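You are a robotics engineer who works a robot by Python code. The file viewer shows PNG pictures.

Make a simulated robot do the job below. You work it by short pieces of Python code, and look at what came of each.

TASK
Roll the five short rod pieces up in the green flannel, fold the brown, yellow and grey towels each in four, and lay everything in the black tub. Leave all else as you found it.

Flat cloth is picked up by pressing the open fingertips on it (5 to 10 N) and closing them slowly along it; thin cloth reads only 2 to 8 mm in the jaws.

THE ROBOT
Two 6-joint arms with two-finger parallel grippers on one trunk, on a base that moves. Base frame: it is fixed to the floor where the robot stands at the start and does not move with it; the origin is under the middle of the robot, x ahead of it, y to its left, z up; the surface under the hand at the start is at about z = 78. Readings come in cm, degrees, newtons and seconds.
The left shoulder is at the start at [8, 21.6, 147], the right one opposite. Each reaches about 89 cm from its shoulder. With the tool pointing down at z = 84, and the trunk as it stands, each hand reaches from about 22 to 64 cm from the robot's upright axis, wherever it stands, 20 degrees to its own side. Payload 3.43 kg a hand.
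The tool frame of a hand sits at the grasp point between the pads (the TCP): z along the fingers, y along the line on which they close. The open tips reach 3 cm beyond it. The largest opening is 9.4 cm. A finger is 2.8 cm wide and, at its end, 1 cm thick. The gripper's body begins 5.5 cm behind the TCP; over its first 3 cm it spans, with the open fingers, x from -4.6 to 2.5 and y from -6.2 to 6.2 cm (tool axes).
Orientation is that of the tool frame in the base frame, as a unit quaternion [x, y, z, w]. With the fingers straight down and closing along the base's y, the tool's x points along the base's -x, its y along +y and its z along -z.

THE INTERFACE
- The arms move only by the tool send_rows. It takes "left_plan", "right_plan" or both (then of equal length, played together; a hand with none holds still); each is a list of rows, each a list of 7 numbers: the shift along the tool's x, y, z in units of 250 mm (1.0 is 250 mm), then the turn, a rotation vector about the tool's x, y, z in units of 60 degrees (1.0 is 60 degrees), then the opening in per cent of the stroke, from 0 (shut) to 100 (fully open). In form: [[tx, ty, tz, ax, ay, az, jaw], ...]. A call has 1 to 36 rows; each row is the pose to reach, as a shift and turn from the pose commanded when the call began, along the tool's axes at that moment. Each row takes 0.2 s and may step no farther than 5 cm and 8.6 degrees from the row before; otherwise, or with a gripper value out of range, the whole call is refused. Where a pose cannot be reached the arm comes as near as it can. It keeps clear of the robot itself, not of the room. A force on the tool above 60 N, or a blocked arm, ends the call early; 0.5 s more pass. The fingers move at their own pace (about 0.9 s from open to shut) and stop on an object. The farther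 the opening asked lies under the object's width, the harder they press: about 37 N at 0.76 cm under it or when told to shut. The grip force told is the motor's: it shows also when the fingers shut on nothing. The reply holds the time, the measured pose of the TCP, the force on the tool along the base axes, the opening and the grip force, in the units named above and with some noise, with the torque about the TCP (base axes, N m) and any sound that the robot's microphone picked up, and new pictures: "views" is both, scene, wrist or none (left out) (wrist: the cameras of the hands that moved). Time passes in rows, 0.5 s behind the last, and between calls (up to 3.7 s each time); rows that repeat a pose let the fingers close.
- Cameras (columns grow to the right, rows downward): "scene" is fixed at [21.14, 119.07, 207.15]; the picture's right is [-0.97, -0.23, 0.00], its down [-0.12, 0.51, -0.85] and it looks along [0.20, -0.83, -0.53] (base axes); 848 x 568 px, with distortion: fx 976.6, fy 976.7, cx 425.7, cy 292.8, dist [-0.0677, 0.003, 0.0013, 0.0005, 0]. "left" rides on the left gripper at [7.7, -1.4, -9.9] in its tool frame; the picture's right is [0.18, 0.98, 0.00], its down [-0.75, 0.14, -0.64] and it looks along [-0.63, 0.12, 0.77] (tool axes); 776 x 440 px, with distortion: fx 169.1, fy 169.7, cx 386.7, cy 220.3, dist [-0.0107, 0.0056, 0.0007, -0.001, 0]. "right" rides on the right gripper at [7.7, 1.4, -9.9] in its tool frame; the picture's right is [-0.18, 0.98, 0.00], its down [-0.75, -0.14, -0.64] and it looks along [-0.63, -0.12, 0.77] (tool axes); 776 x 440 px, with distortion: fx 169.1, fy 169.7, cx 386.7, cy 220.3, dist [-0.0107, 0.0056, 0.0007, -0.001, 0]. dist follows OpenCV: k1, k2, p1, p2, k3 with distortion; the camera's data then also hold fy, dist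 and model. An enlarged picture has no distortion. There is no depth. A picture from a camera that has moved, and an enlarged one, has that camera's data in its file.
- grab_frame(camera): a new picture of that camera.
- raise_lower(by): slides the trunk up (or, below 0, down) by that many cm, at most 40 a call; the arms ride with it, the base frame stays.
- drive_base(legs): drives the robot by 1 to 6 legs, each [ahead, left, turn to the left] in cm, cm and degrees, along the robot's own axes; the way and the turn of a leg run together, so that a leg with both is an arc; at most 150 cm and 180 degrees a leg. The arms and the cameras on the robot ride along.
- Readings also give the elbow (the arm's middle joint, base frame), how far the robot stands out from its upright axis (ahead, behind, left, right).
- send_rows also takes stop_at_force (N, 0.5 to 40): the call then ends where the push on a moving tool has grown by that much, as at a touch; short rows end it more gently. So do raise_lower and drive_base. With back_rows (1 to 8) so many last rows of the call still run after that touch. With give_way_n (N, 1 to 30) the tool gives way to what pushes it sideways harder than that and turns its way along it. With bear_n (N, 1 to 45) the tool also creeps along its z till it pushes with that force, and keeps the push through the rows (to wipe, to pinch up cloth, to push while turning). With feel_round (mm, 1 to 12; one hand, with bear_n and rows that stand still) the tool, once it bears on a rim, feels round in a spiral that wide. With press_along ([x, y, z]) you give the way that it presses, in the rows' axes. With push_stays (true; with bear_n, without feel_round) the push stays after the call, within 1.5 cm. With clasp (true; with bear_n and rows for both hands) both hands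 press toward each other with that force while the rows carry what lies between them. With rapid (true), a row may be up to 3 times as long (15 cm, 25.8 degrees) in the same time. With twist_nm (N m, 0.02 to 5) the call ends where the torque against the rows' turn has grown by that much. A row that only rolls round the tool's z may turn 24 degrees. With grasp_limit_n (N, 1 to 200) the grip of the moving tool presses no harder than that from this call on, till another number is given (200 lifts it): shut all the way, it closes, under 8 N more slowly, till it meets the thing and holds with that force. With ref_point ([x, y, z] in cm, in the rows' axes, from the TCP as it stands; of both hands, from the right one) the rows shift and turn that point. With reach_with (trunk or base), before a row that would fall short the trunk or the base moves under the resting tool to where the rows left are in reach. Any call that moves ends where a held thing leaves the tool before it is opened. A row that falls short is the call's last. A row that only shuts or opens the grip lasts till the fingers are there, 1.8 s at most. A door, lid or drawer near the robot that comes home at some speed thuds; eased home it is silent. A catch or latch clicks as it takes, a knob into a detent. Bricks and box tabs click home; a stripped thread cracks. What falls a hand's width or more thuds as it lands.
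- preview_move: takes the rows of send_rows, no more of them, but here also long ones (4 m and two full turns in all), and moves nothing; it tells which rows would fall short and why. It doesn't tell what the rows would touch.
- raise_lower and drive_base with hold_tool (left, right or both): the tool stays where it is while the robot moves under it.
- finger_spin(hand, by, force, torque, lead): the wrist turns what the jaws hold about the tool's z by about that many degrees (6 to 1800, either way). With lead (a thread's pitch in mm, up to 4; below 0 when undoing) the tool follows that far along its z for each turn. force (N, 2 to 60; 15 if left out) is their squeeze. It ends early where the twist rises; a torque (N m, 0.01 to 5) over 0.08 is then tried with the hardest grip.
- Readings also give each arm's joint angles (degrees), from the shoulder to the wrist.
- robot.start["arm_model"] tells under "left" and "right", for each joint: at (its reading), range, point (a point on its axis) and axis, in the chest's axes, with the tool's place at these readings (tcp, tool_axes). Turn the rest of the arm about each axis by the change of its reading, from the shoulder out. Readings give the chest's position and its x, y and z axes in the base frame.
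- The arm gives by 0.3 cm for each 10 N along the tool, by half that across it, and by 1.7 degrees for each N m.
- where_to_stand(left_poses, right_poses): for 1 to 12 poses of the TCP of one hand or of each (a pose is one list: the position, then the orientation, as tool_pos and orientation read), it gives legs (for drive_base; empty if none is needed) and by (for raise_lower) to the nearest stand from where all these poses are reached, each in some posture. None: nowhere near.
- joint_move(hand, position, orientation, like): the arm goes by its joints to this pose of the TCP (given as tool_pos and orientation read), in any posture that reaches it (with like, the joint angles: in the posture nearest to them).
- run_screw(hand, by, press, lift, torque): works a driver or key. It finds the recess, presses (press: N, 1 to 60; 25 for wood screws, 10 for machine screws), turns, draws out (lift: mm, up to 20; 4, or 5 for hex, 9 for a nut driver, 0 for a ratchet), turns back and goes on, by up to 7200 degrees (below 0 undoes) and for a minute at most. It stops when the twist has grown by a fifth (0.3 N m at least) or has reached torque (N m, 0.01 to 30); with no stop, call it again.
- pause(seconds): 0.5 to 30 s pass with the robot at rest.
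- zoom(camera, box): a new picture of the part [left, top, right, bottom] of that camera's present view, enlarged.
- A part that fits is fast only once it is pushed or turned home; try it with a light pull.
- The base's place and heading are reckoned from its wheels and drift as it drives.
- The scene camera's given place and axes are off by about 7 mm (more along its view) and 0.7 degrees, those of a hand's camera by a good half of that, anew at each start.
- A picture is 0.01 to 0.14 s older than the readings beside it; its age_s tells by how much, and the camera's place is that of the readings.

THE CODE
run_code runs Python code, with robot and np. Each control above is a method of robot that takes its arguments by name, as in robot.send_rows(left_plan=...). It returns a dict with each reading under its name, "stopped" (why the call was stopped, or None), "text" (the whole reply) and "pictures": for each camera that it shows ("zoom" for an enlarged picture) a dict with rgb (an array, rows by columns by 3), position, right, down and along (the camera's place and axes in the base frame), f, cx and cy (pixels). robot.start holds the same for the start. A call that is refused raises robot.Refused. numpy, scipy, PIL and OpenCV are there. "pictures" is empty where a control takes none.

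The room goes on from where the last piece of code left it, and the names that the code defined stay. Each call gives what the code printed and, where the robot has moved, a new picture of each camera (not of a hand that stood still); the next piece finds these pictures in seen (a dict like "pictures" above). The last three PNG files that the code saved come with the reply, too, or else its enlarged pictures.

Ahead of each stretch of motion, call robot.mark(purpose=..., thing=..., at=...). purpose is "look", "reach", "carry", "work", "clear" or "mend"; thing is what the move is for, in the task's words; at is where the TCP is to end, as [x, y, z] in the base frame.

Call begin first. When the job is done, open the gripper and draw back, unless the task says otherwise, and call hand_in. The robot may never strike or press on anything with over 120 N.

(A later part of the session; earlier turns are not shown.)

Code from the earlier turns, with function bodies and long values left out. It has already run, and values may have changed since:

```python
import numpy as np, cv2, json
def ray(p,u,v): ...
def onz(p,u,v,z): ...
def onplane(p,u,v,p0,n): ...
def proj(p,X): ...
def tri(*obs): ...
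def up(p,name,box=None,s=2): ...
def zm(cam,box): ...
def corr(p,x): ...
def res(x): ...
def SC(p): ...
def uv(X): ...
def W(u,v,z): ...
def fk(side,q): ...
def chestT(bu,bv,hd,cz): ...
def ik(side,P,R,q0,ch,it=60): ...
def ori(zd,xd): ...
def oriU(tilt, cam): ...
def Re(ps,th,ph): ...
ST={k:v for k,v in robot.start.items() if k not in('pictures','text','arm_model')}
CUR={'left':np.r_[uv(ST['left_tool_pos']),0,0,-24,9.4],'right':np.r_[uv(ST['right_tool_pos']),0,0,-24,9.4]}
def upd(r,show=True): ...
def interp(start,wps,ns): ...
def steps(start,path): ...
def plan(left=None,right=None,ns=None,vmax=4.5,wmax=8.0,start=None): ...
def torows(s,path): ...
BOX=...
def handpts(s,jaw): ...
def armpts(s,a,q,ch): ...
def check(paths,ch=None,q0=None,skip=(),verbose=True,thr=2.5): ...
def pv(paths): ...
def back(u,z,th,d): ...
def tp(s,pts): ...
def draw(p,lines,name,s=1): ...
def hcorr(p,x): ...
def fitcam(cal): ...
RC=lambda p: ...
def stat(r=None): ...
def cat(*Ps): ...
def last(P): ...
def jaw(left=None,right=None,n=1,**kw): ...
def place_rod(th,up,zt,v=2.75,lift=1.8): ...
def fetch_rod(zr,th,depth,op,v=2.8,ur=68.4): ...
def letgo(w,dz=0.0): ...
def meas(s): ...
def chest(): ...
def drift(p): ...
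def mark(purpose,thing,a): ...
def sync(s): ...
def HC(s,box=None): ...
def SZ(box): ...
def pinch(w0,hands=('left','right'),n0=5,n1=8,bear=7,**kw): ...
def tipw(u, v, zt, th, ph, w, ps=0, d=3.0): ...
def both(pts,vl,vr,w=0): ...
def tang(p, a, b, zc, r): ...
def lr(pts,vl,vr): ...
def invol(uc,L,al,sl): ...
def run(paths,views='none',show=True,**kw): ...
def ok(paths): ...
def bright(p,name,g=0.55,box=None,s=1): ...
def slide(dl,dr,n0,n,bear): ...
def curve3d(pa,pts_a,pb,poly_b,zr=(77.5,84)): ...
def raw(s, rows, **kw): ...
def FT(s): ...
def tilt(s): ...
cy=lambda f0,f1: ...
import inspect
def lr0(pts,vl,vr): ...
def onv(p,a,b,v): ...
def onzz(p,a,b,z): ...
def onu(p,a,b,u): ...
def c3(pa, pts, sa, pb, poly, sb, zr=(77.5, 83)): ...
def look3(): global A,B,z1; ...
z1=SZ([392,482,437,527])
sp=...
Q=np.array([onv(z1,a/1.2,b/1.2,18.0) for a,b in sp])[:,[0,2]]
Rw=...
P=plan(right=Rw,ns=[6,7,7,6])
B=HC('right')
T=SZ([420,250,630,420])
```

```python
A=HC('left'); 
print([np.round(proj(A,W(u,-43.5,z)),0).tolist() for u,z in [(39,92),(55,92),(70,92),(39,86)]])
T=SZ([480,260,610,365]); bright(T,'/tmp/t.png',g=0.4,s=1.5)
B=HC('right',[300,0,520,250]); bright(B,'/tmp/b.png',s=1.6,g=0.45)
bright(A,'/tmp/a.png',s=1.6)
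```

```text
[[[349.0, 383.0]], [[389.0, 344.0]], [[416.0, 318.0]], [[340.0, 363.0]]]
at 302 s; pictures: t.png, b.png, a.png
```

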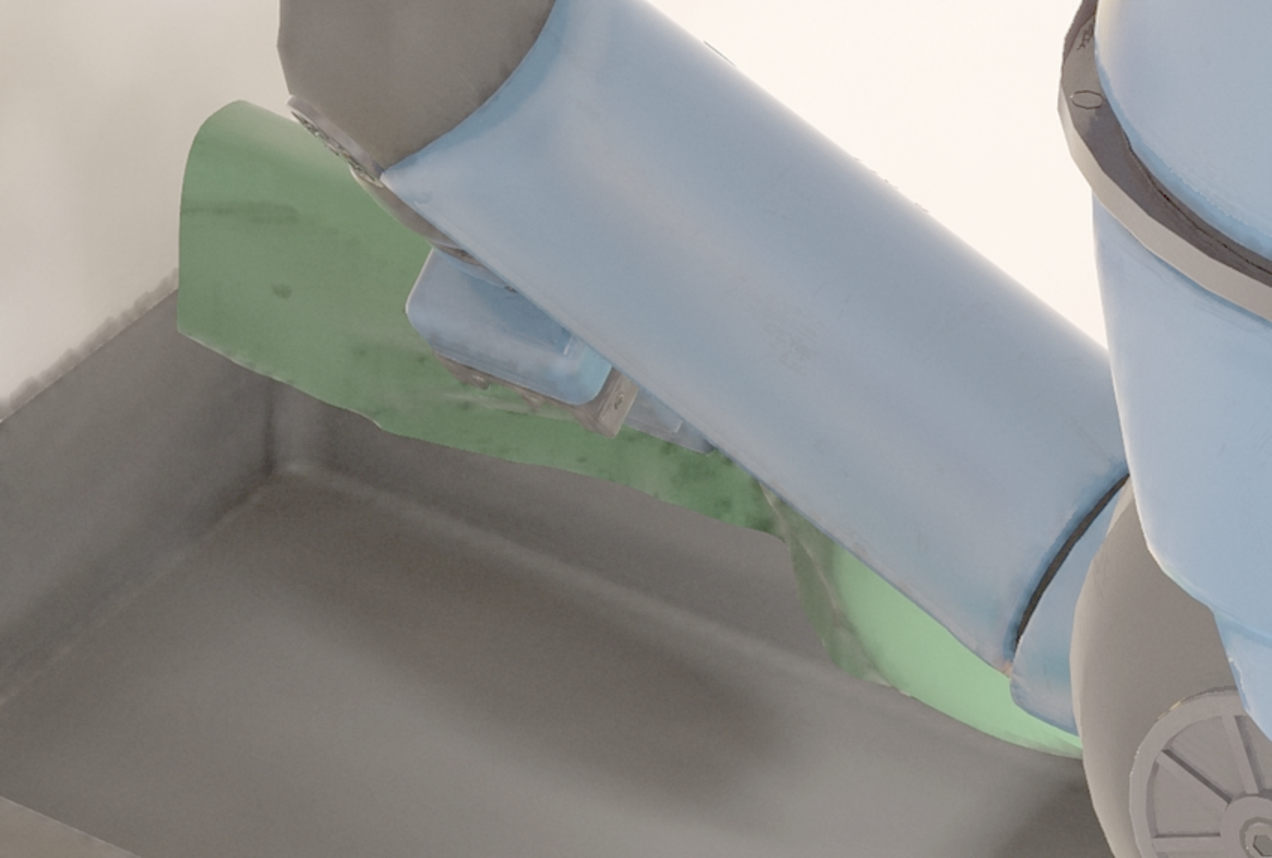

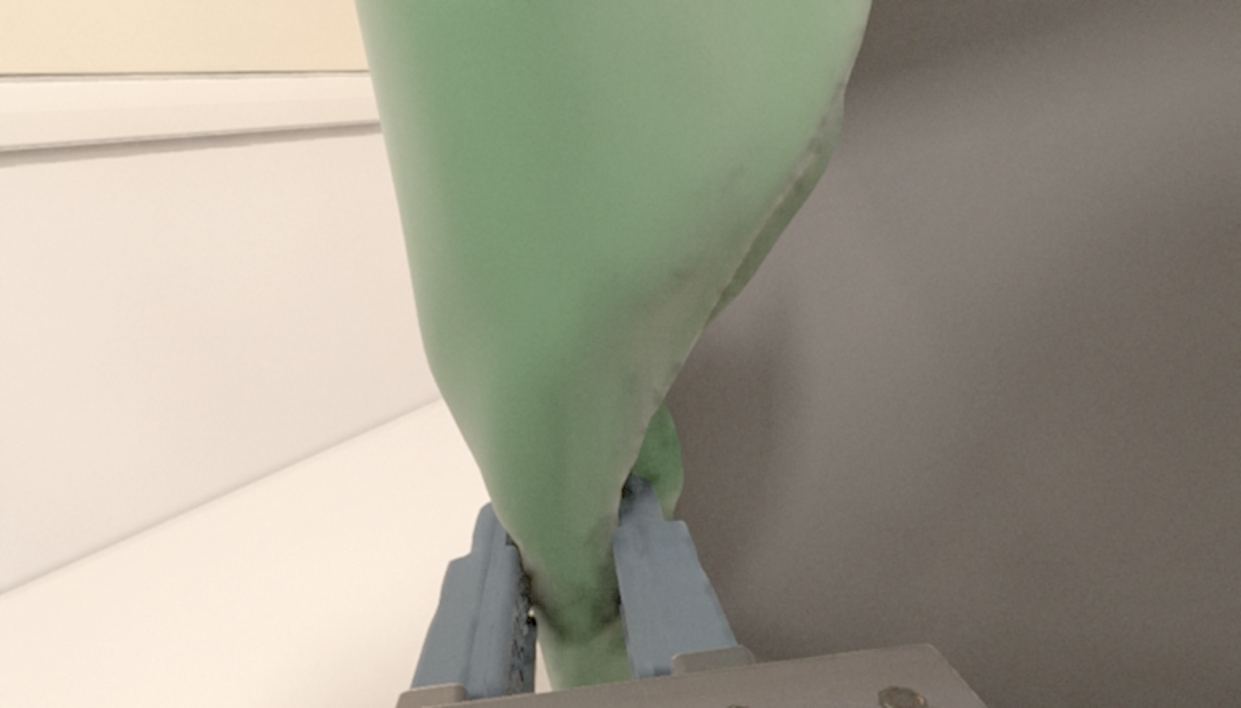

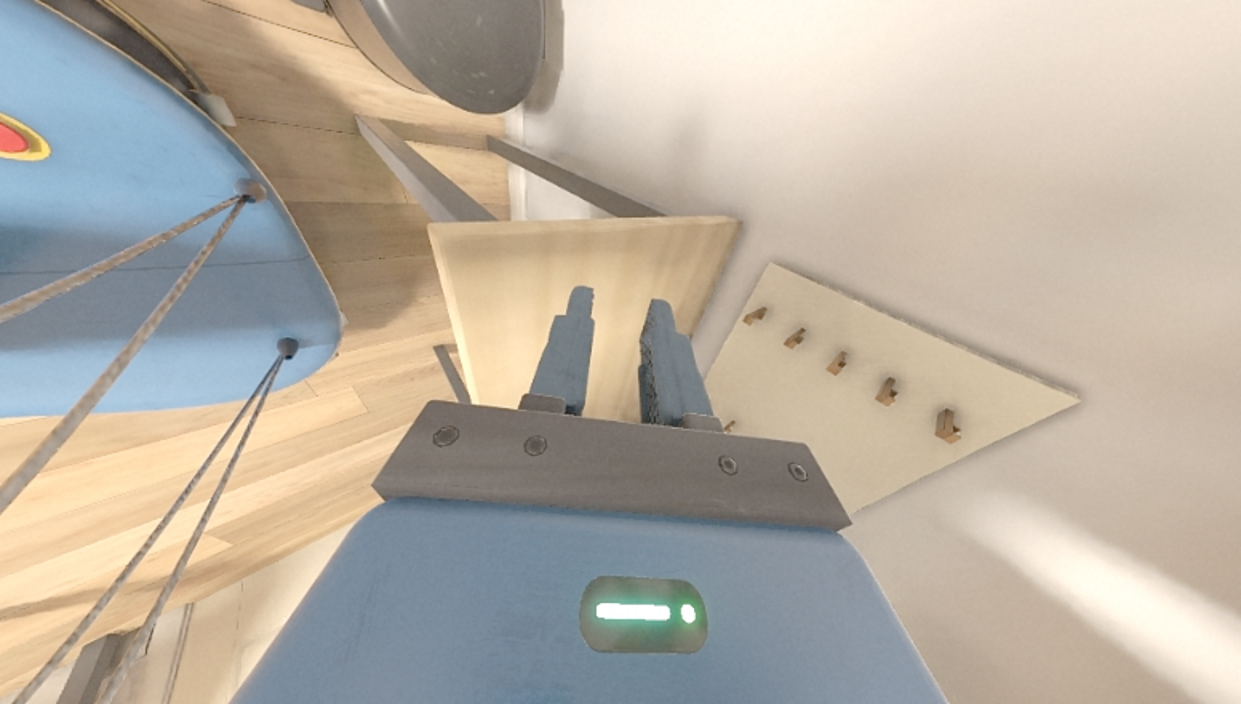

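```python
polyB=[(870,2),(860,45),(845,85),(835,145),(790,225),(745,290),(710,325),(680,380),(660,410),(680,450),(682,490)]
for o in c3(T,[(775,533),(795,570),(815,620),(838,668),(900,692),(960,722),(1020,748),(1078,757)],1.5,B,polyB,1.6,zr=(84,97)): print(o)
print('far hem', [np.round(onv(T,a/1.5,b/1.5,-42.5),1) for a,b in [(180,330),(270,378),(385,430),(600,480),(770,530)]])
print('far top', np.round(onv(T,235/1.5,101/1.5,-44),1))
```

```text
(array([ 52.17, -41.63,  89.22]), np.float64(0.1))
(array([ 51.31, -41.32,  88.56]), np.float64(0.0))
(array([ 49.9 , -40.  ,  88.26]), np.float64(0.1))
(array([ 48.84, -39.5 ,  87.45]), np.float64(0.0))
(array([ 46.58, -38.67,  88.11]), np.float64(0.1))
(array([ 45.57, -40.33,  86.67]), np.float64(44.6))
(array([ 44.64, -42.18,  85.2 ]), np.float64(81.8))
(array([ 43.83, -44.1 ,  84.18]), np.float64(116.4))
far hem [array([ 71.7, -42.5,  87.5]), array([ 68.7, -42.5,  87.1]), array([ 64.9, -42.5,  86.9]), array([ 58. , -42.5,  88.1]), array([ 52.8, -42.5,  88.6])]
far top [ 71.3 -44.   94.5]
at 302 s; pictures: none, as the robot has not moved
```

```python
def tw(v,z,th=42,w=0,u=55.2): return tipw(u,v,z,th,-90,w,-90)
P=plan(right=[tw(-45.5,88),tw(-47.4,84.2),tw(-47.4,82.9)],ns=[3,3,2]); check(P)
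r=run(P)
P=plan(right=[tw(-45.6,82.4),tw(-43.8,81.8),tw(-42.0,81.0),tw(-40.8,80.45)],ns=[4,4,4,3]); check(P)
r=run(P,stop_at_force=7)
T=SZ([480,280,610,385]); bright(T,'/tmp/t.png',g=0.4,s=1.5)
B=HC('right',[280,0,520,250]); bright(B,'/tmp/b.png',s=1.6,g=0.45)
```

```text
right 8 rows; ik err 0.0 @ 7 qmin [  8.  20.  65. -42. -95. -15.] qmax [ 12.  22.  83. -41. -80.  -7.] dq 3.0 {'tubR': (1.2, 7, 31)}
 arm gap 33.8 @ 0
t 304.3 stopped: None 
  l [40.13 20.45 90.3   0.08 40.02 90.2 ] w 2.86 gf 0.0 F [-2.2  0.   1.2] q [ -3. -27. 127.  -2. -60. -86.]
  r [ 55.23 -45.37  85.09 -89.65  42.12 -89.42] w 2.73 gf 26.9 F [-1.  -0.1 -5. ] q [ 12.  22.  66. -42. -80.  -7.]
right 15 rows; ik err 0.0 @ 2 qmin [  4.  21.  62. -42. -82.  -6.] qmax [ 12.  22.  65. -42. -80.   2.] dq 1.0 {'table': (1.8, 14, 1), 'tubR': (1.4, 0, 31)}
 arm gap 33.2 @ 14
t 307.9 stopped: None 
  l [40.13 20.45 90.3   0.08 40.02 90.2 ] w 2.86 gf 0.1 F [-2.2  0.   1.1] q [ -3. -27. 127.  -2. -60. -86.]
  r [ 55.23 -38.77  82.7  -90.33  42.01 -90.37] w 2.73 gf 27.2 F [-0.2 -1.2 -3.7] q [  4.  21.  62. -42. -82.   2.]
at 308 s; pictures: scene, right, t.png, b.png
```

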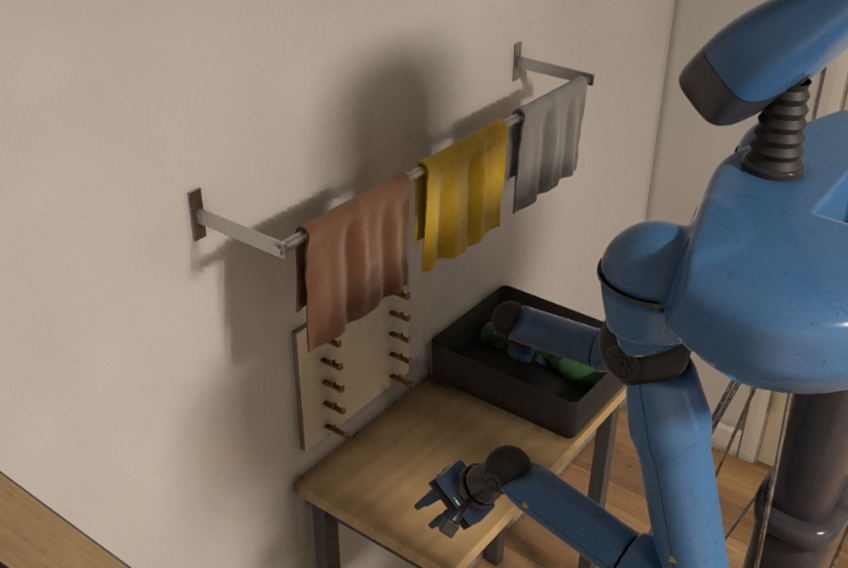

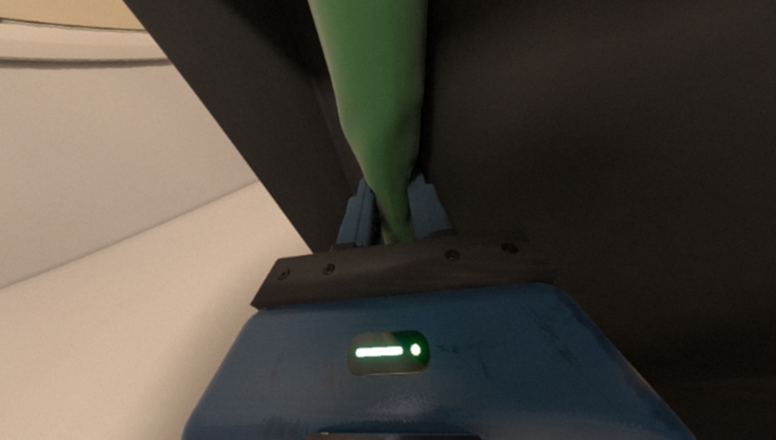

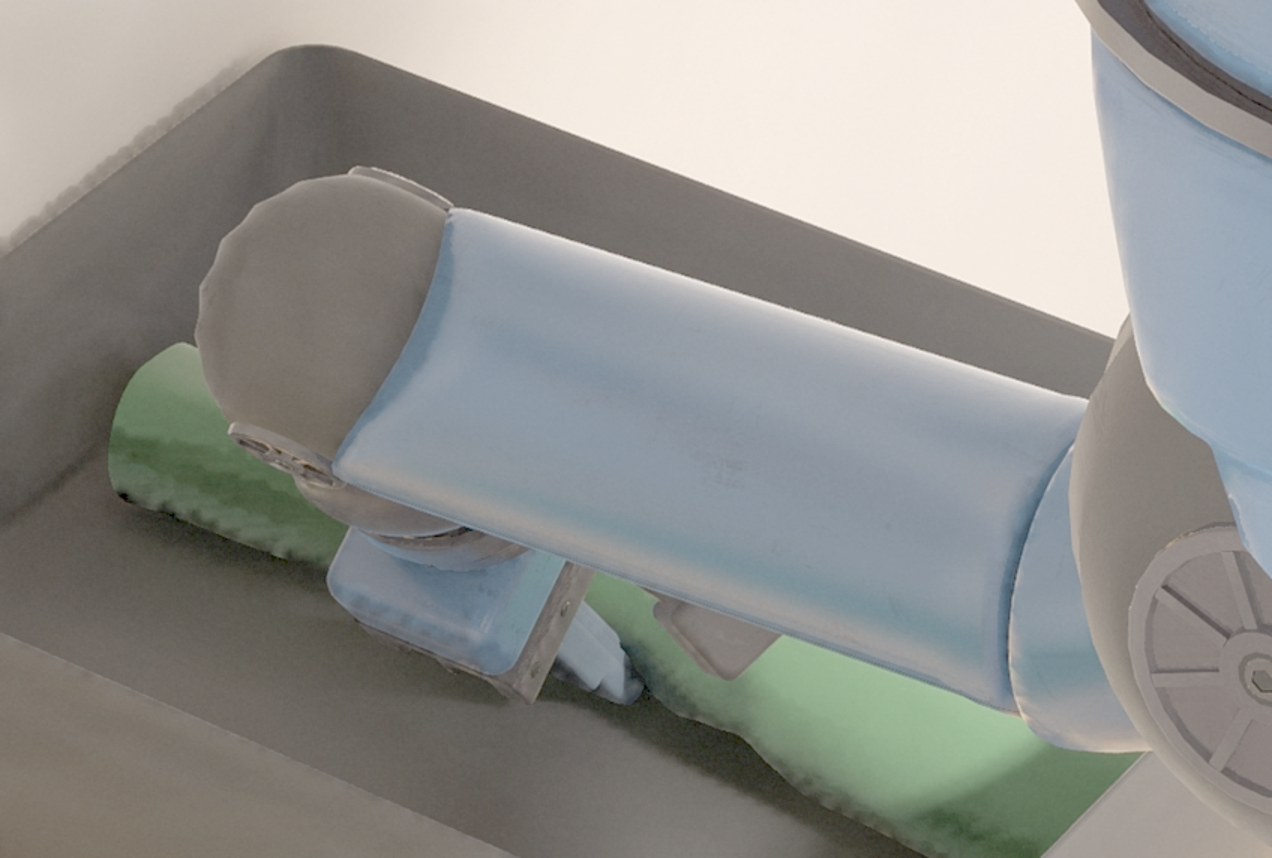

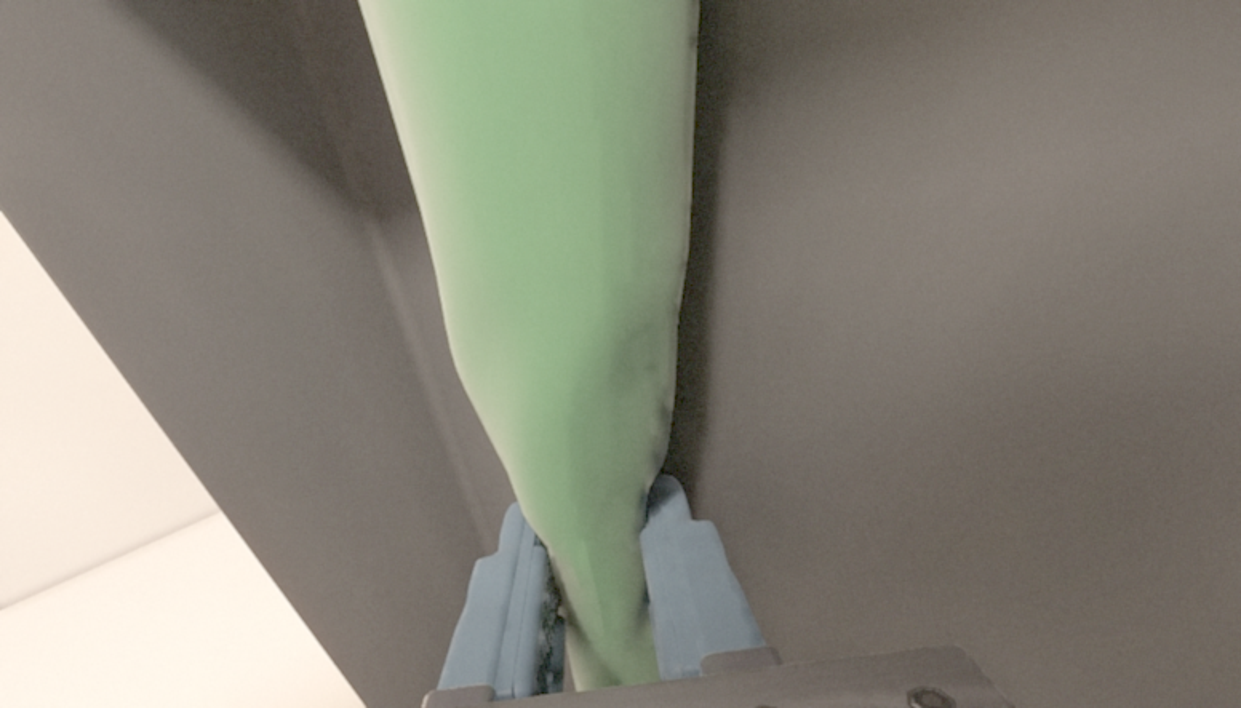

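```python
[sync(s) for s in ('left','right')] if sync.__code__.co_argcount else sync()
CUR['right'][6]=2.7
mark('clear','rod pieces rolled in the green flannel',[53,-33,93])
P=plan(right=[tw(-40.8,80.62,42,4.0),tw(-40.8,80.62,42,4.0),tw(-39.3,81.1,42,5.2),tw(-37.3,83.6,40,5.6),tw(-35,90.5,30,5.6,u=53)],ns=[4,1,4,3,4]); check(P)
r=run(P)
T=SZ([480,280,610,385]); bright(T,'/tmp/t.png',g=0.4,s=1.5)
B=HC('right'); bright(B,'/tmp/b.png',s=1.8,g=0.45)
```

```text
right 16 rows; ik err 0.01 @ 9 qmin [   1.   16.   62.  -42. -105.  -11.] qmax [  4.  21.  92. -31. -82.   2.] dq 7.0 {'table': (0.6, 7, 1)}
 arm gap 32.3 @ 11
t 312.3 stopped: None 
  l [40.12 20.45 90.3   0.08 40.02 90.2 ] w 2.86 gf 0.1 F [-2.2  0.   1.1] q [ -3. -27. 127.  -2. -60. -86.]
  r [ 52.92 -33.51  93.13 -89.72  29.96 -89.6 ] w 5.51 gf 0.0 F [-1.  -1.1 -2.8] q [   2.   16.   92.  -31. -105.  -11.]
at 312 s; pictures: scene, right, t.png, b.png
```

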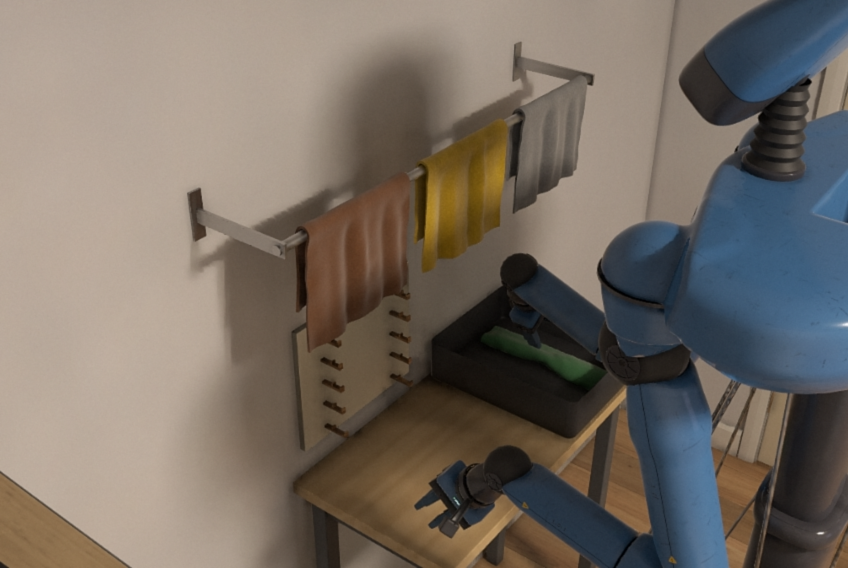

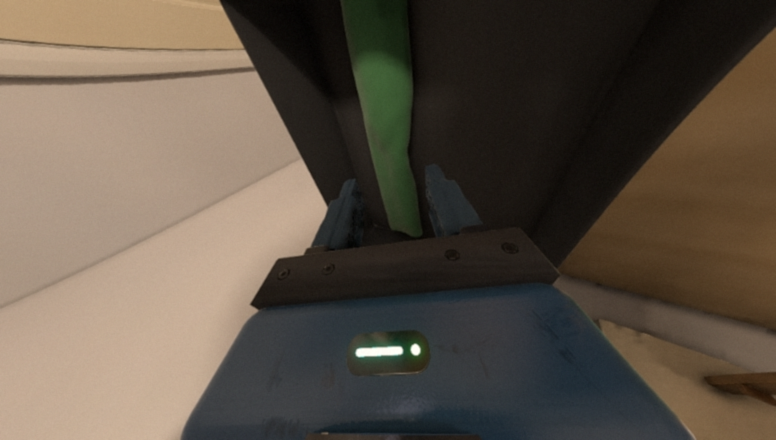

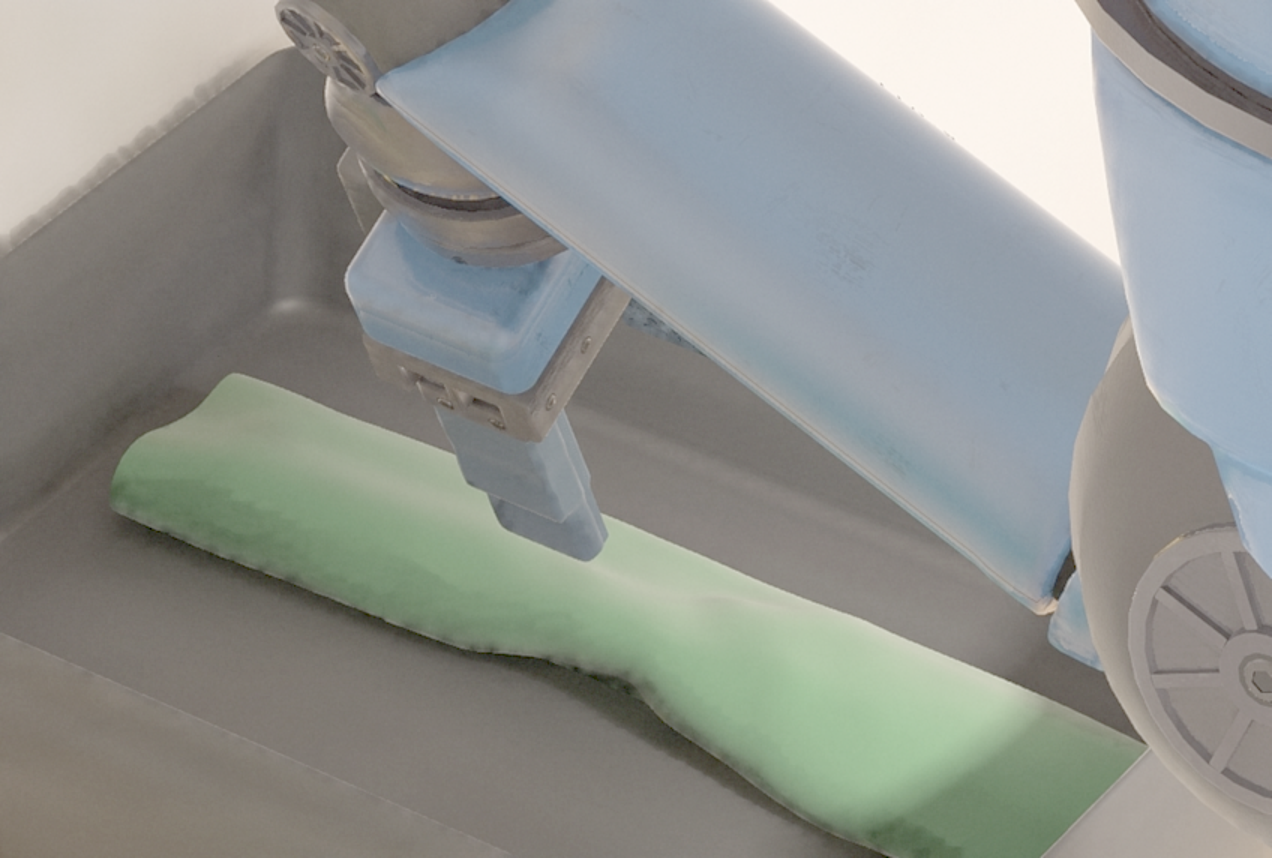

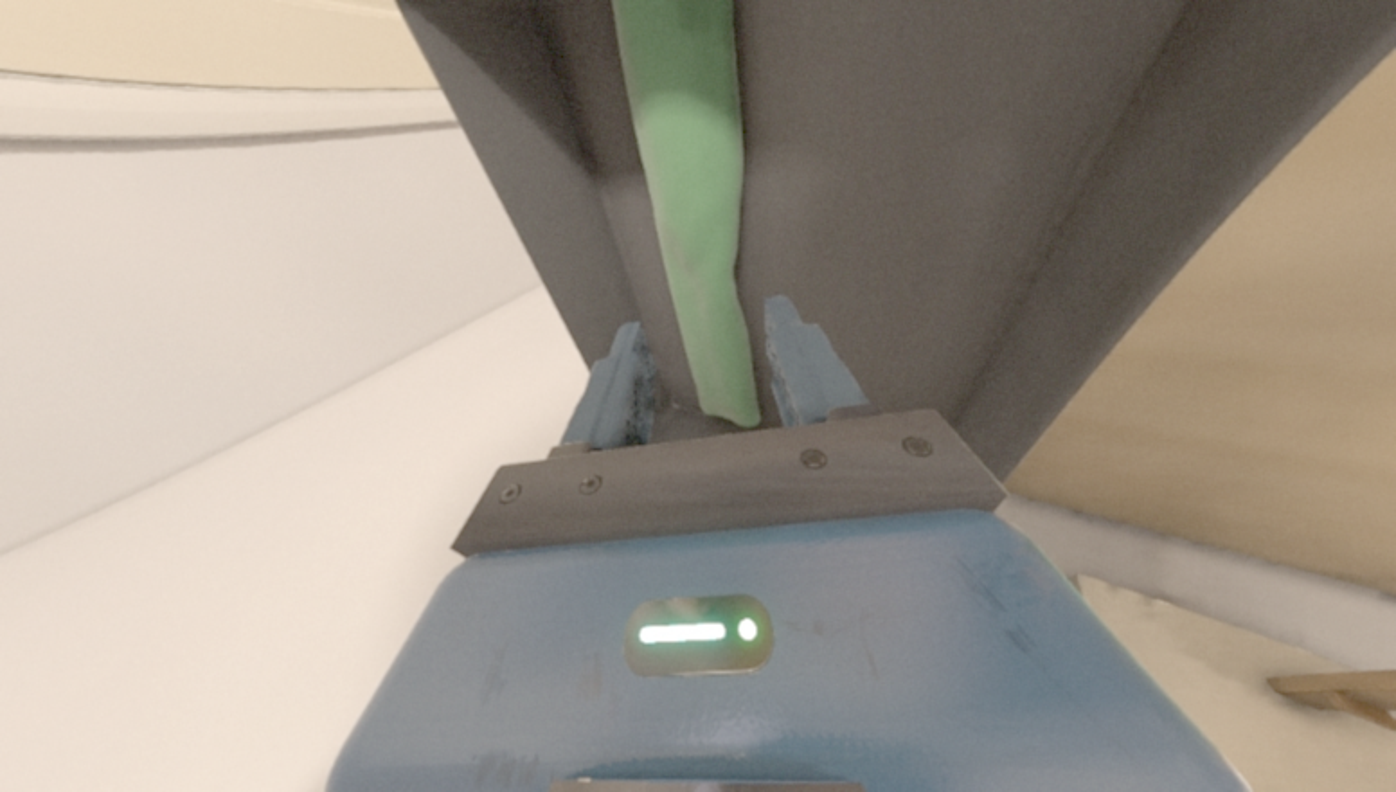

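```python
print('left side',[np.round(onzz(T,a/1.5,b/1.5,78.9),1)[:2].tolist() for a,b in [(112,508),(300,585),(470,648),(630,680),(750,775),(880,850)]])
print('right side',[np.round(onzz(T,a/1.5,b/1.5,80.3),1)[:2].tolist() for a,b in [(237,374),(450,452),(610,515),(800,600),(1000,680),(1140,742)]])
print('B left',[np.round(onzz(B,a/1.8,b/1.8,78.9),1)[:2].tolist() for a,b in [(733,2),(744,170),(735,270),(750,350),(760,420)]])
print('B right',[np.round(onzz(B,a/1.8,b/1.8,80),1)[:2].tolist() for a,b in [(612,2),(640,160),(668,280),(702,410)]])
T1=SZ([270,160,440,370]); bright(T1,'/tmp/t1.png',g=0.6,s=1.6)
T2=SZ([400,60,610,290]); bright(T2,'/tmp/t2.png',g=0.6,s=1.6)
print(T1['rgb'].shape)
```

```text
left side [[70.5, -37.9], [64.3, -38.1], [58.9, -38.4], [54.7, -39.9], [49.9, -38.1], [45.5, -37.4]]
right side [[70.3, -44.0], [63.4, -44.4], [58.2, -44.5], [52.0, -44.2], [45.8, -44.3], [41.5, -44.1]]
B left [[41.2, -37.5], [48.0, -37.5], [54.3, -38.9], [61.7, -38.2], [71.0, -37.8]]
B right [[39.5, -44.0], [46.3, -44.7], [54.7, -44.9], [70.5, -44.6]]
(572, 848, 3)
at 312 s; pictures: t1.png, t2.png
```

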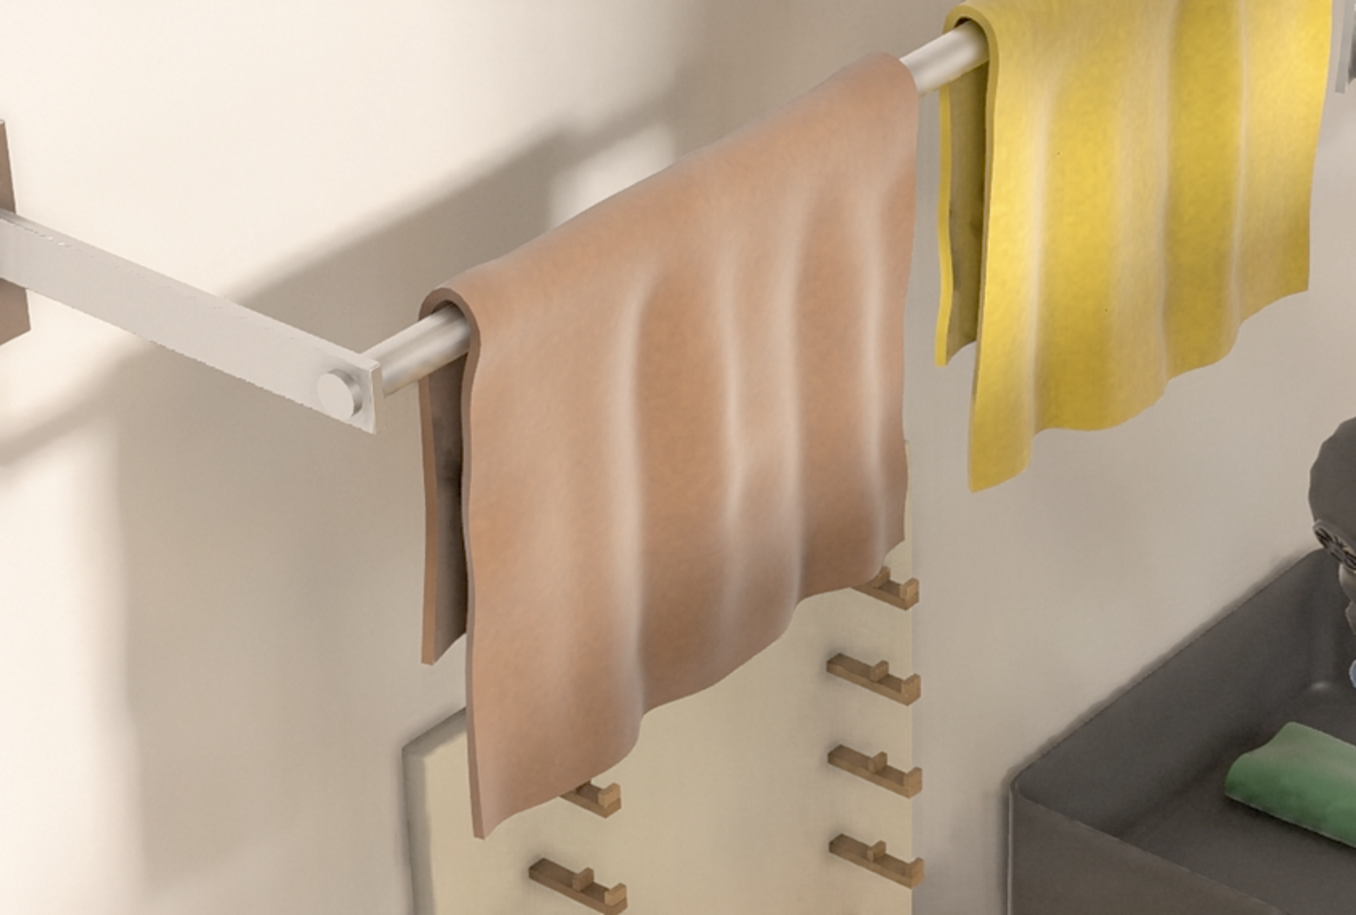

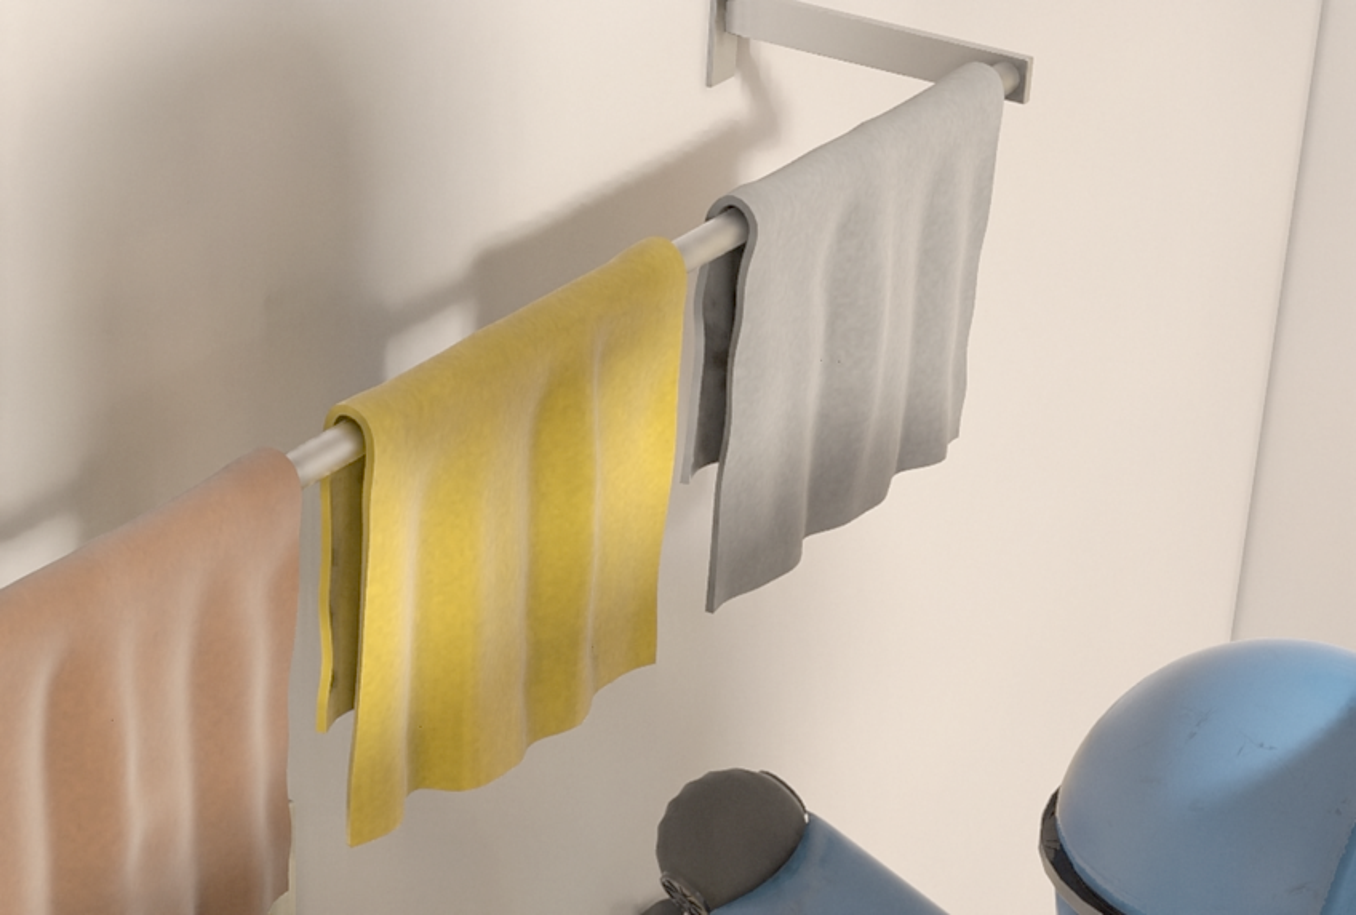

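```python
def sh(p,pts,s):
    for nm,(a,b),kind,val in pts:
        X=onu(p,a/s,b/s,val) if kind=='u' else onv(p,a/s,b/s,val) if kind=='v' else onzz(p,a/s,b/s,val)
        print(nm,np.round(X,1))
sh(T1,[('br top L',(445,292),'u',56.5),('br top R',(885,55),'u',56.5),('br hem L',(478,836),'v',33.0),('br hem L',(478,836),'u',55.4),('br back L',(428,662),'v',33.0),('br hem R',(903,540),'u',55.4),('br hem R',(903,540),'v',9.6)],1.6)
sh(T2,[('y top L',(346,404),'u',56.5),('y top R',(660,238),'u',56.5),('y hem L',(351,845),'v',5.3),('y hem L',(351,845),'u',55.4),('y back L',(321,730),'v',5.3),('y hem R',(656,662),'u',55.4),('y hem R',(656,662),'v',-18.2),
 ('g top L',(730,197),'u',56.5),('g top R',(982,63),'u',56.5),('g hem L',(710,610),'v',-22.9),('g hem L',(710,610),'u',55.4),('g back L',(685,483),'v',-22.9),('g hem R',(958,437),'u',55.4),('g hem R',(958,437),'v',-46.3)],1.6)
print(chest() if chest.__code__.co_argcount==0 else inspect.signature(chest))
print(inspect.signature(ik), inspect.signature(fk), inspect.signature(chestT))
print(robot.start['arm_model']['left'])
```

```text
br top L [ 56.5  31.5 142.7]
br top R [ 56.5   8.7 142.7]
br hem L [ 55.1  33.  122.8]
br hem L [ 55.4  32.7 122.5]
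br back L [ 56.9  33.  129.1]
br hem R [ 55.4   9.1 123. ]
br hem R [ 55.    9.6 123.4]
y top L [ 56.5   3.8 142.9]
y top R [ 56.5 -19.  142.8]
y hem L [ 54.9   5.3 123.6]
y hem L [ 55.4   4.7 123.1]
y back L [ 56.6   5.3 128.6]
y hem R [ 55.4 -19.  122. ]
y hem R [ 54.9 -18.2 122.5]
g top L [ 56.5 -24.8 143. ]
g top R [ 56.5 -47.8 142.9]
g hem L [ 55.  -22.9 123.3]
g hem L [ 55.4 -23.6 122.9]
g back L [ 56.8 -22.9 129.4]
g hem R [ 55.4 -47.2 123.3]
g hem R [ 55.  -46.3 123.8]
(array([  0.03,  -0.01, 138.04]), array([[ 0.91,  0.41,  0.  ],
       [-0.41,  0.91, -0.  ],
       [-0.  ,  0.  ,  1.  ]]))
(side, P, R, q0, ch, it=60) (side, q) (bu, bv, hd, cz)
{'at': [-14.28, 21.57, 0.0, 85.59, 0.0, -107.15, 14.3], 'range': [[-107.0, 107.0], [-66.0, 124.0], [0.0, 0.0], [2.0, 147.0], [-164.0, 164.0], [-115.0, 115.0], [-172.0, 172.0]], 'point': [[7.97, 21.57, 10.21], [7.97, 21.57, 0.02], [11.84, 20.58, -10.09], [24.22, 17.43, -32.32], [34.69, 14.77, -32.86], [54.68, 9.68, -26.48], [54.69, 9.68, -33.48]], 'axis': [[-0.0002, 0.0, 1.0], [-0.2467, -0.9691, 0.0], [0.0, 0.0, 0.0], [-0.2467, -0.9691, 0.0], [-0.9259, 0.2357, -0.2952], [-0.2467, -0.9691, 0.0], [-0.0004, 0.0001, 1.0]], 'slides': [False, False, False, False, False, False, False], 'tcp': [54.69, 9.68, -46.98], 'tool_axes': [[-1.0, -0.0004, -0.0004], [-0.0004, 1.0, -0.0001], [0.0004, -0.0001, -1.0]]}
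at 312 s; pictures: none, as the robot has not moved
```

```python
def two(pts,dz=0):
    # pts: (u, vcentre, ztip, theta, w, halfspan)
    return dict(left=[tipw(u,v+h,z+dz,t,90,w) for u,v,z,t,w,h in pts],right=[tipw(u,v-h,z+dz,t,-90,w) for u,v,z,t,w,h in pts])
H=9.0
br=[(50,21.2,110,95,5,H),(53.2,21.2,121,135,5,H),(55.1,21.2,125,140,5,H),(50,21.2,121,125,0,H),(46,21.2,117,105,0,H),(44,21.2,113.5,90,0,H),(44,10,114,70,0,H),(44,0.3,113,60,0,H),(52,0.3,104,55,0,H),(60,0.3,95,45,0,H),(52,0.3,91,45,0,H),(46,0.3,80.5,45,0,H)]
for dz in (0,-6,-9):
    D=two(br,dz)
    D['right']=[tipw(52,-10,100+dz/2,50,-90,5,-10)]+D['right']; D['left']=[tipw(46,25,96+dz/2,60,90,5)]+D['left']
    Pp={s:np.array(D[s]) for s in D}
    r=robot.preview_move(**{s+'_plan':torows(s,Pp[s]) for s in Pp})
    print(dz,r['text'][:1500]); print()
```

```text
0 left hand would fall short: row 2, 3, 4, 5, 6, 7, 8, 9, 10 (row 2: the arm would meet the robot's body; short by 8.2 cm and 21.0 degrees; another posture of the arm reaches the last pose; with reach_with the robot looks for a place from which the rows are in reach)
right hand would fall short: row 2, 3, 6, 7, 8, 9, 10 (row 2: the arm would meet the robot's body; short by 5.3 cm and 11.0 degrees; another posture of the arm reaches the last pose; with reach_with the robot looks for a place from which the rows are in reach)

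-6 left hand would fall short: row 2, 3, 4, 5, 6, 7, 8, 9 (row 2: the arm would meet the robot's body; short by 6.9 cm and 22.0 degrees; another posture of the arm reaches the last pose; with reach_with the robot looks for a place from which the rows are in reach)
right hand would fall short: row 2, 3, 4, 5, 6, 7, 8 (row 2: the arm would meet the robot's body; short by 3.8 cm and 8.0 degrees; another posture of the arm reaches the last pose; with reach_with the robot looks for a place from which the rows are in reach)

-9 left hand would fall short: row 2, 3, 4, 5, 6, 7, 8 (row 2: the arm would meet the robot's body; short by 6.0 cm and 22.0 degrees; another posture of the arm reaches the last pose; with reach_with the robot looks for a place from which the rows are in reach)
right hand would fall short: row 2, 3, 4, 5, 6, 7, 8 (row 2: the arm would meet the robot's body; short by 3.7 cm and 8.0 degrees; another posture of the arm reaches the last pose; with reach_with the robot looks for a place from which the rows are in reach)
at 312 s; pictures: scene
```

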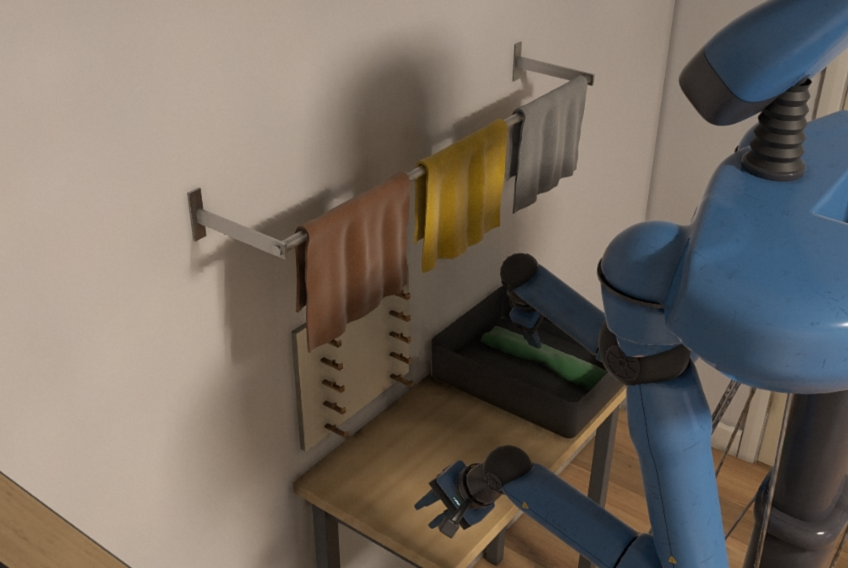

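```python
print([k for k in robot.start.keys()]); print(robot.start['text'][:1800]); print()
import time
def pv(side,wps):
    r=robot.preview_move(**{side+'_plan':torows(side,np.array(wps))}); return r
t=time.time(); r=pv('left',[tipw(46,25,96,60,90,5)]); print(time.time()-t, {k:v for k,v in r.items() if k!='pictures'})
print(fk('left',np.array(ST['left_joints'])) if 'left_joints' in ST else [k for k in ST])
```

```text
['stopped', 'text', 't', 'left_tool_pos', 'left_orientation', 'left_wrist_force', 'left_torque', 'left_grip_width', 'left_grip_force', 'left_joint angles', 'left_elbow', 'right_tool_pos', 'right_orientation', 'right_wrist_force', 'right_torque', 'right_grip_width', 'right_grip_force', 'right_joint angles', 'right_elbow', 'trunk travel left (down, up)', 'robot x, y, heading', 'stands out', 'chest position', 'chest axes', 'pictures', 'arm_model']
t: 0.0
left_tool_pos: [54.73, 9.67, 99.98]
left_orientation: [0.0, 1.0, 0.0, 0.0]
left_wrist_force: [0.0, 0.0, 0.0]
left_torque: [0.0, 0.0, 0.0]
left_grip_width: 9.41
left_grip_force: 0.0
left_joint angles: [-14.3, 21.6, 0.0, 85.6, 0.0, -107.1, 14.3]
left_elbow: [24.2, 17.4, 114.7]
right_tool_pos: [40.84, -33.14, 99.97]
right_orientation: [0.0, 1.0, 0.0, 0.0]
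right_wrist_force: [0.0, 0.0, 0.0]
right_torque: [0.0, 0.0, 0.0]
right_grip_width: 9.41
right_grip_force: 0.1
right_joint angles: [19.4, 1.0, 0.0, 113.2, 0.0, -114.2, -19.4]
right_elbow: [12.1, -23.0, 110.8]
trunk travel left (down, up): [-80.2, 3.8]
robot x, y, heading: [-0.04, 0.03, 0.2]
stands out: [59.0, 33.0, 30.0, 39.0]
chest position: [0.03, -0.01, 147.0]
chest axes: [[1.0, 0.0, -0.0002], [0.0, 1.0, 0.0], [0.0002, 0.0, 1.0]]

0.04725384712219238 {'stopped': None, 'text': 'every row is in reach', 'every row is in reach': ''}
['stopped', 't', 'left_tool_pos', 'left_orientation', 'left_wrist_force', 'left_torque', 'left_grip_width', 'left_grip_force', 'left_joint angles', 'left_elbow', 'right_tool_pos', 'right_orientation', 'right_wrist_force', 'right_torque', 'right_grip_width', 'right_grip_force', 'right_joint angles', 'right_elbow', 'trunk travel left (down, up)', 'robot x, y, heading', 'stands out', 'chest position', 'chest axes', "right joints allow a turn about the tool's z of", 'stopped in row 8 (right hand)', 'left_mean force', 'right_mean force', "left joints allow a turn about the tool's z of", 'left hand out of reach, approached as far as the arm can', 'stopped in row 7 (right hand)', 'left_still pressing with']
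at 312 s; pictures: scene
```

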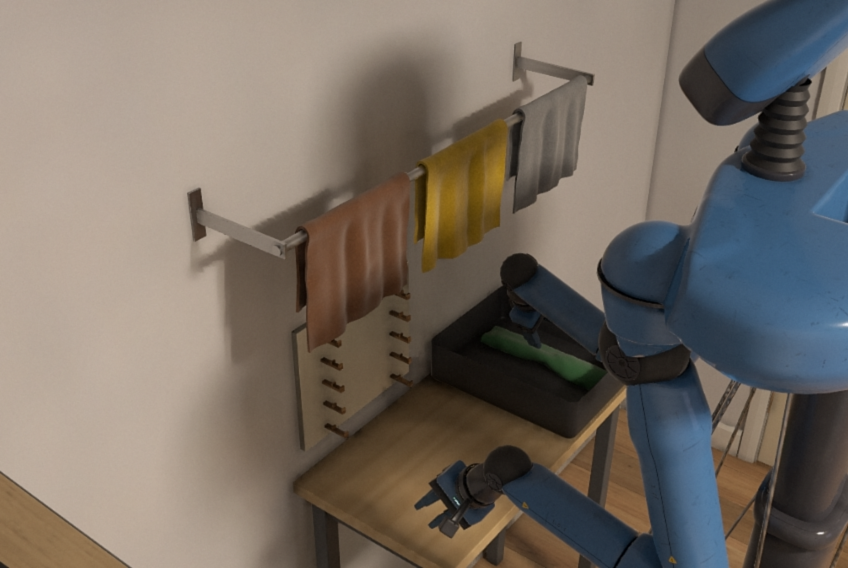

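```python
def wr2wp(u,v,z,th,ph,ps=0):
    zt=np.array([np.sin(np.radians(th))*np.cos(np.radians(ps)),np.sin(np.radians(th))*np.sin(np.radians(ps)),-np.cos(np.radians(th))])
    p=np.array([u,v,z])+20.5*zt
    return [*p,ps,th,ph,3]
t=time.time()
us=list(range(14,46,3)); vs=list(range(40,-31,-5))
MAP={}
for dz in (-15,-25,-35,-45):
    print('dz',dz,' v:',' '.join('%3d'%v for v in vs))
    th={-15:70,-25:55,-35:45,-45:40}[dz]
    for u in us:
        line=''
        for v in vs:
            r=pv('left',[wr2wp(42,15,138+dz,th,90),wr2wp(u,v,138+dz,th,90)])
            tx=r['text']
            c='.' if 'every row' in tx else 'B' if 'body' in tx else 'j' if 'joint' in tx or 'limit' in tx else 'x'
            MAP[(dz,u,v)]=tx
            line+='   '+c
        print('  u%3d   '%u+line)
print(time.time()-t)
print(set(t.split('(row')[1][:50] for t in MAP.values() if '(row' in t and 'body' not in t).__len__())
```

```text
dz -15  v:  40  35  30  25  20  15  10   5   0  -5 -10 -15 -20 -25 -30
  u 14      j   j   j   j   j   j   j   j   j   B   B   B   B   B   B
  u 17      j   j   j   j   j   j   j   j   B   B   B   B   B   B   B
  u 20      j   j   j   j   j   j   j   j   B   B   B   B   B   B   B
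  u 23      .   j   j   j   j   j   j   .   .   B   B   B   B   B   B
  u 26      .   .   j   j   j   j   j   .   .   .   B   B   B   B   B
  u 29      .   .   .   j   j   j   .   .   .   .   .   B   B   B   B
  u 32      .   .   .   .   .   .   .   .   .   .   .   .   B   B   x
  u 35      .   .   .   .   .   .   .   .   .   .   .   .   x   x   x
  u 38      .   .   .   .   .   .   .   .   .   .   .   .   x   x   x
  u 41      .   .   .   .   .   .   .   .   .   .   .   .   x   x   x
  u 44      .   .   .   .   .   .   .   .   .   .   .   .   x   x   x
dz -25  v:  40  35  30  25  20  15  10   5   0  -5 -10 -15 -20 -25 -30
  u 14      B   B   B   B   j   j   .   B   B   B   B   B   B   B   B
  u 17      B   B   B   B   j   .   .   .   B   B   B   B   B   B   B
  u 20      B   B   B   B   .   .   .   .   .   B   B   B   B   B   B
  u 23      B   B   B   .   .   .   .   .   .   .   B   B   B   B   B
  u 26      .   B   B   .   .   .   .   .   .   .   B   B   B   B   x
  u 29      .   .   .   .   .   .   .   .   .   .   .   B   B   x   x
  u 32      .   .   .   .   .   .   .   .   .   .   .   x   x   x   x
  u 35      .   .   .   .   .   .   .   .   .   .   .   x   x   x   x
  u 38      .   .   .   .   .   .   .   .   .   .   .   x   x   x   x
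  u 41      .   .   .   .   .   .   .   .   .   .   .   .   x   x   x
  u 44      .   .   .   .   .   .   .   .   .   .   .   .   x   x   x
dz -35  v:  40  35  30  25  20  15  10   5   0  -5 -10 -15 -20 -25 -30
  u 14      B   B   B   B   .   .   .   B   B   B   B   B   B   B   B
  u 17      B   B   B   B   .   .   .   .   B   B   B   B   B   B   B
  u 20      B   B   B   B   .   .   .   .   .   B   B   B   B   B   B
  u 23      B   B   B   .   .   .   .   .   .   .   B   B   B   B   B
  u 26      B   B   B   .   .   .   .   .   .   .   B   B   B   B   B
  u 29      .   B   .   .   .   .   .   .   .   .   .   B   B   x   x
  u 32      .   .   .   .   .   .   .   .   .   .   .   x   x   x   x
  u 35      .   .   .   .   .   .   .   .   .   .   .   x   x   x   x
  u 38      .   .   .   .   .   .   .   .   .   .   .   .   x   x   x
  u 41      .   .   .   .   .   .   .   .   .   .   .   .   x   x   x
  u 44      .   .   .   .   .   .   .   .   .   .   .   .   x   x   x
dz -45  v:  40  35  30  25  20  15  10   5   0  -5 -10 -15 -20 -25 -30
  u 14      B   B   B   B   .   .   .   B   B   B   B   B   B   B   B
  u 17      B   B   B   B   .   .   .   .   B   B   B   B   B   B   B
  u 20      B   B   B   B   .   .   .   .   .   B   B   B   B   B   B
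  u 23      B   B   B   .   .   .   .   .   .   .   B   B   B   B   B
  u 26      .   B   B   .   .   .   .   .   .   .   B   B   B   B   B
  u 29      .   .   .   .   .   .   .   .   .   .   .   B   B   B   B
  u 32      .   .   .   .   .   .   .   .   .   .   .   .   B   B   B
  u 35      .   .   .   .   .   .   .   .   .   .   .   .   .   B   B
  u 38      .   .   .   .   .   .   .   .   .   .   .   .   .   x   x
  u 41      .   .   .   .   .   .   .   .   .   .   .   .   x   x   x
  u 44      .   .   .   .   .   .   .   .   .   .   .   .   x   x   x
60.234845876693726
40
at 312 s; pictures: scene
```

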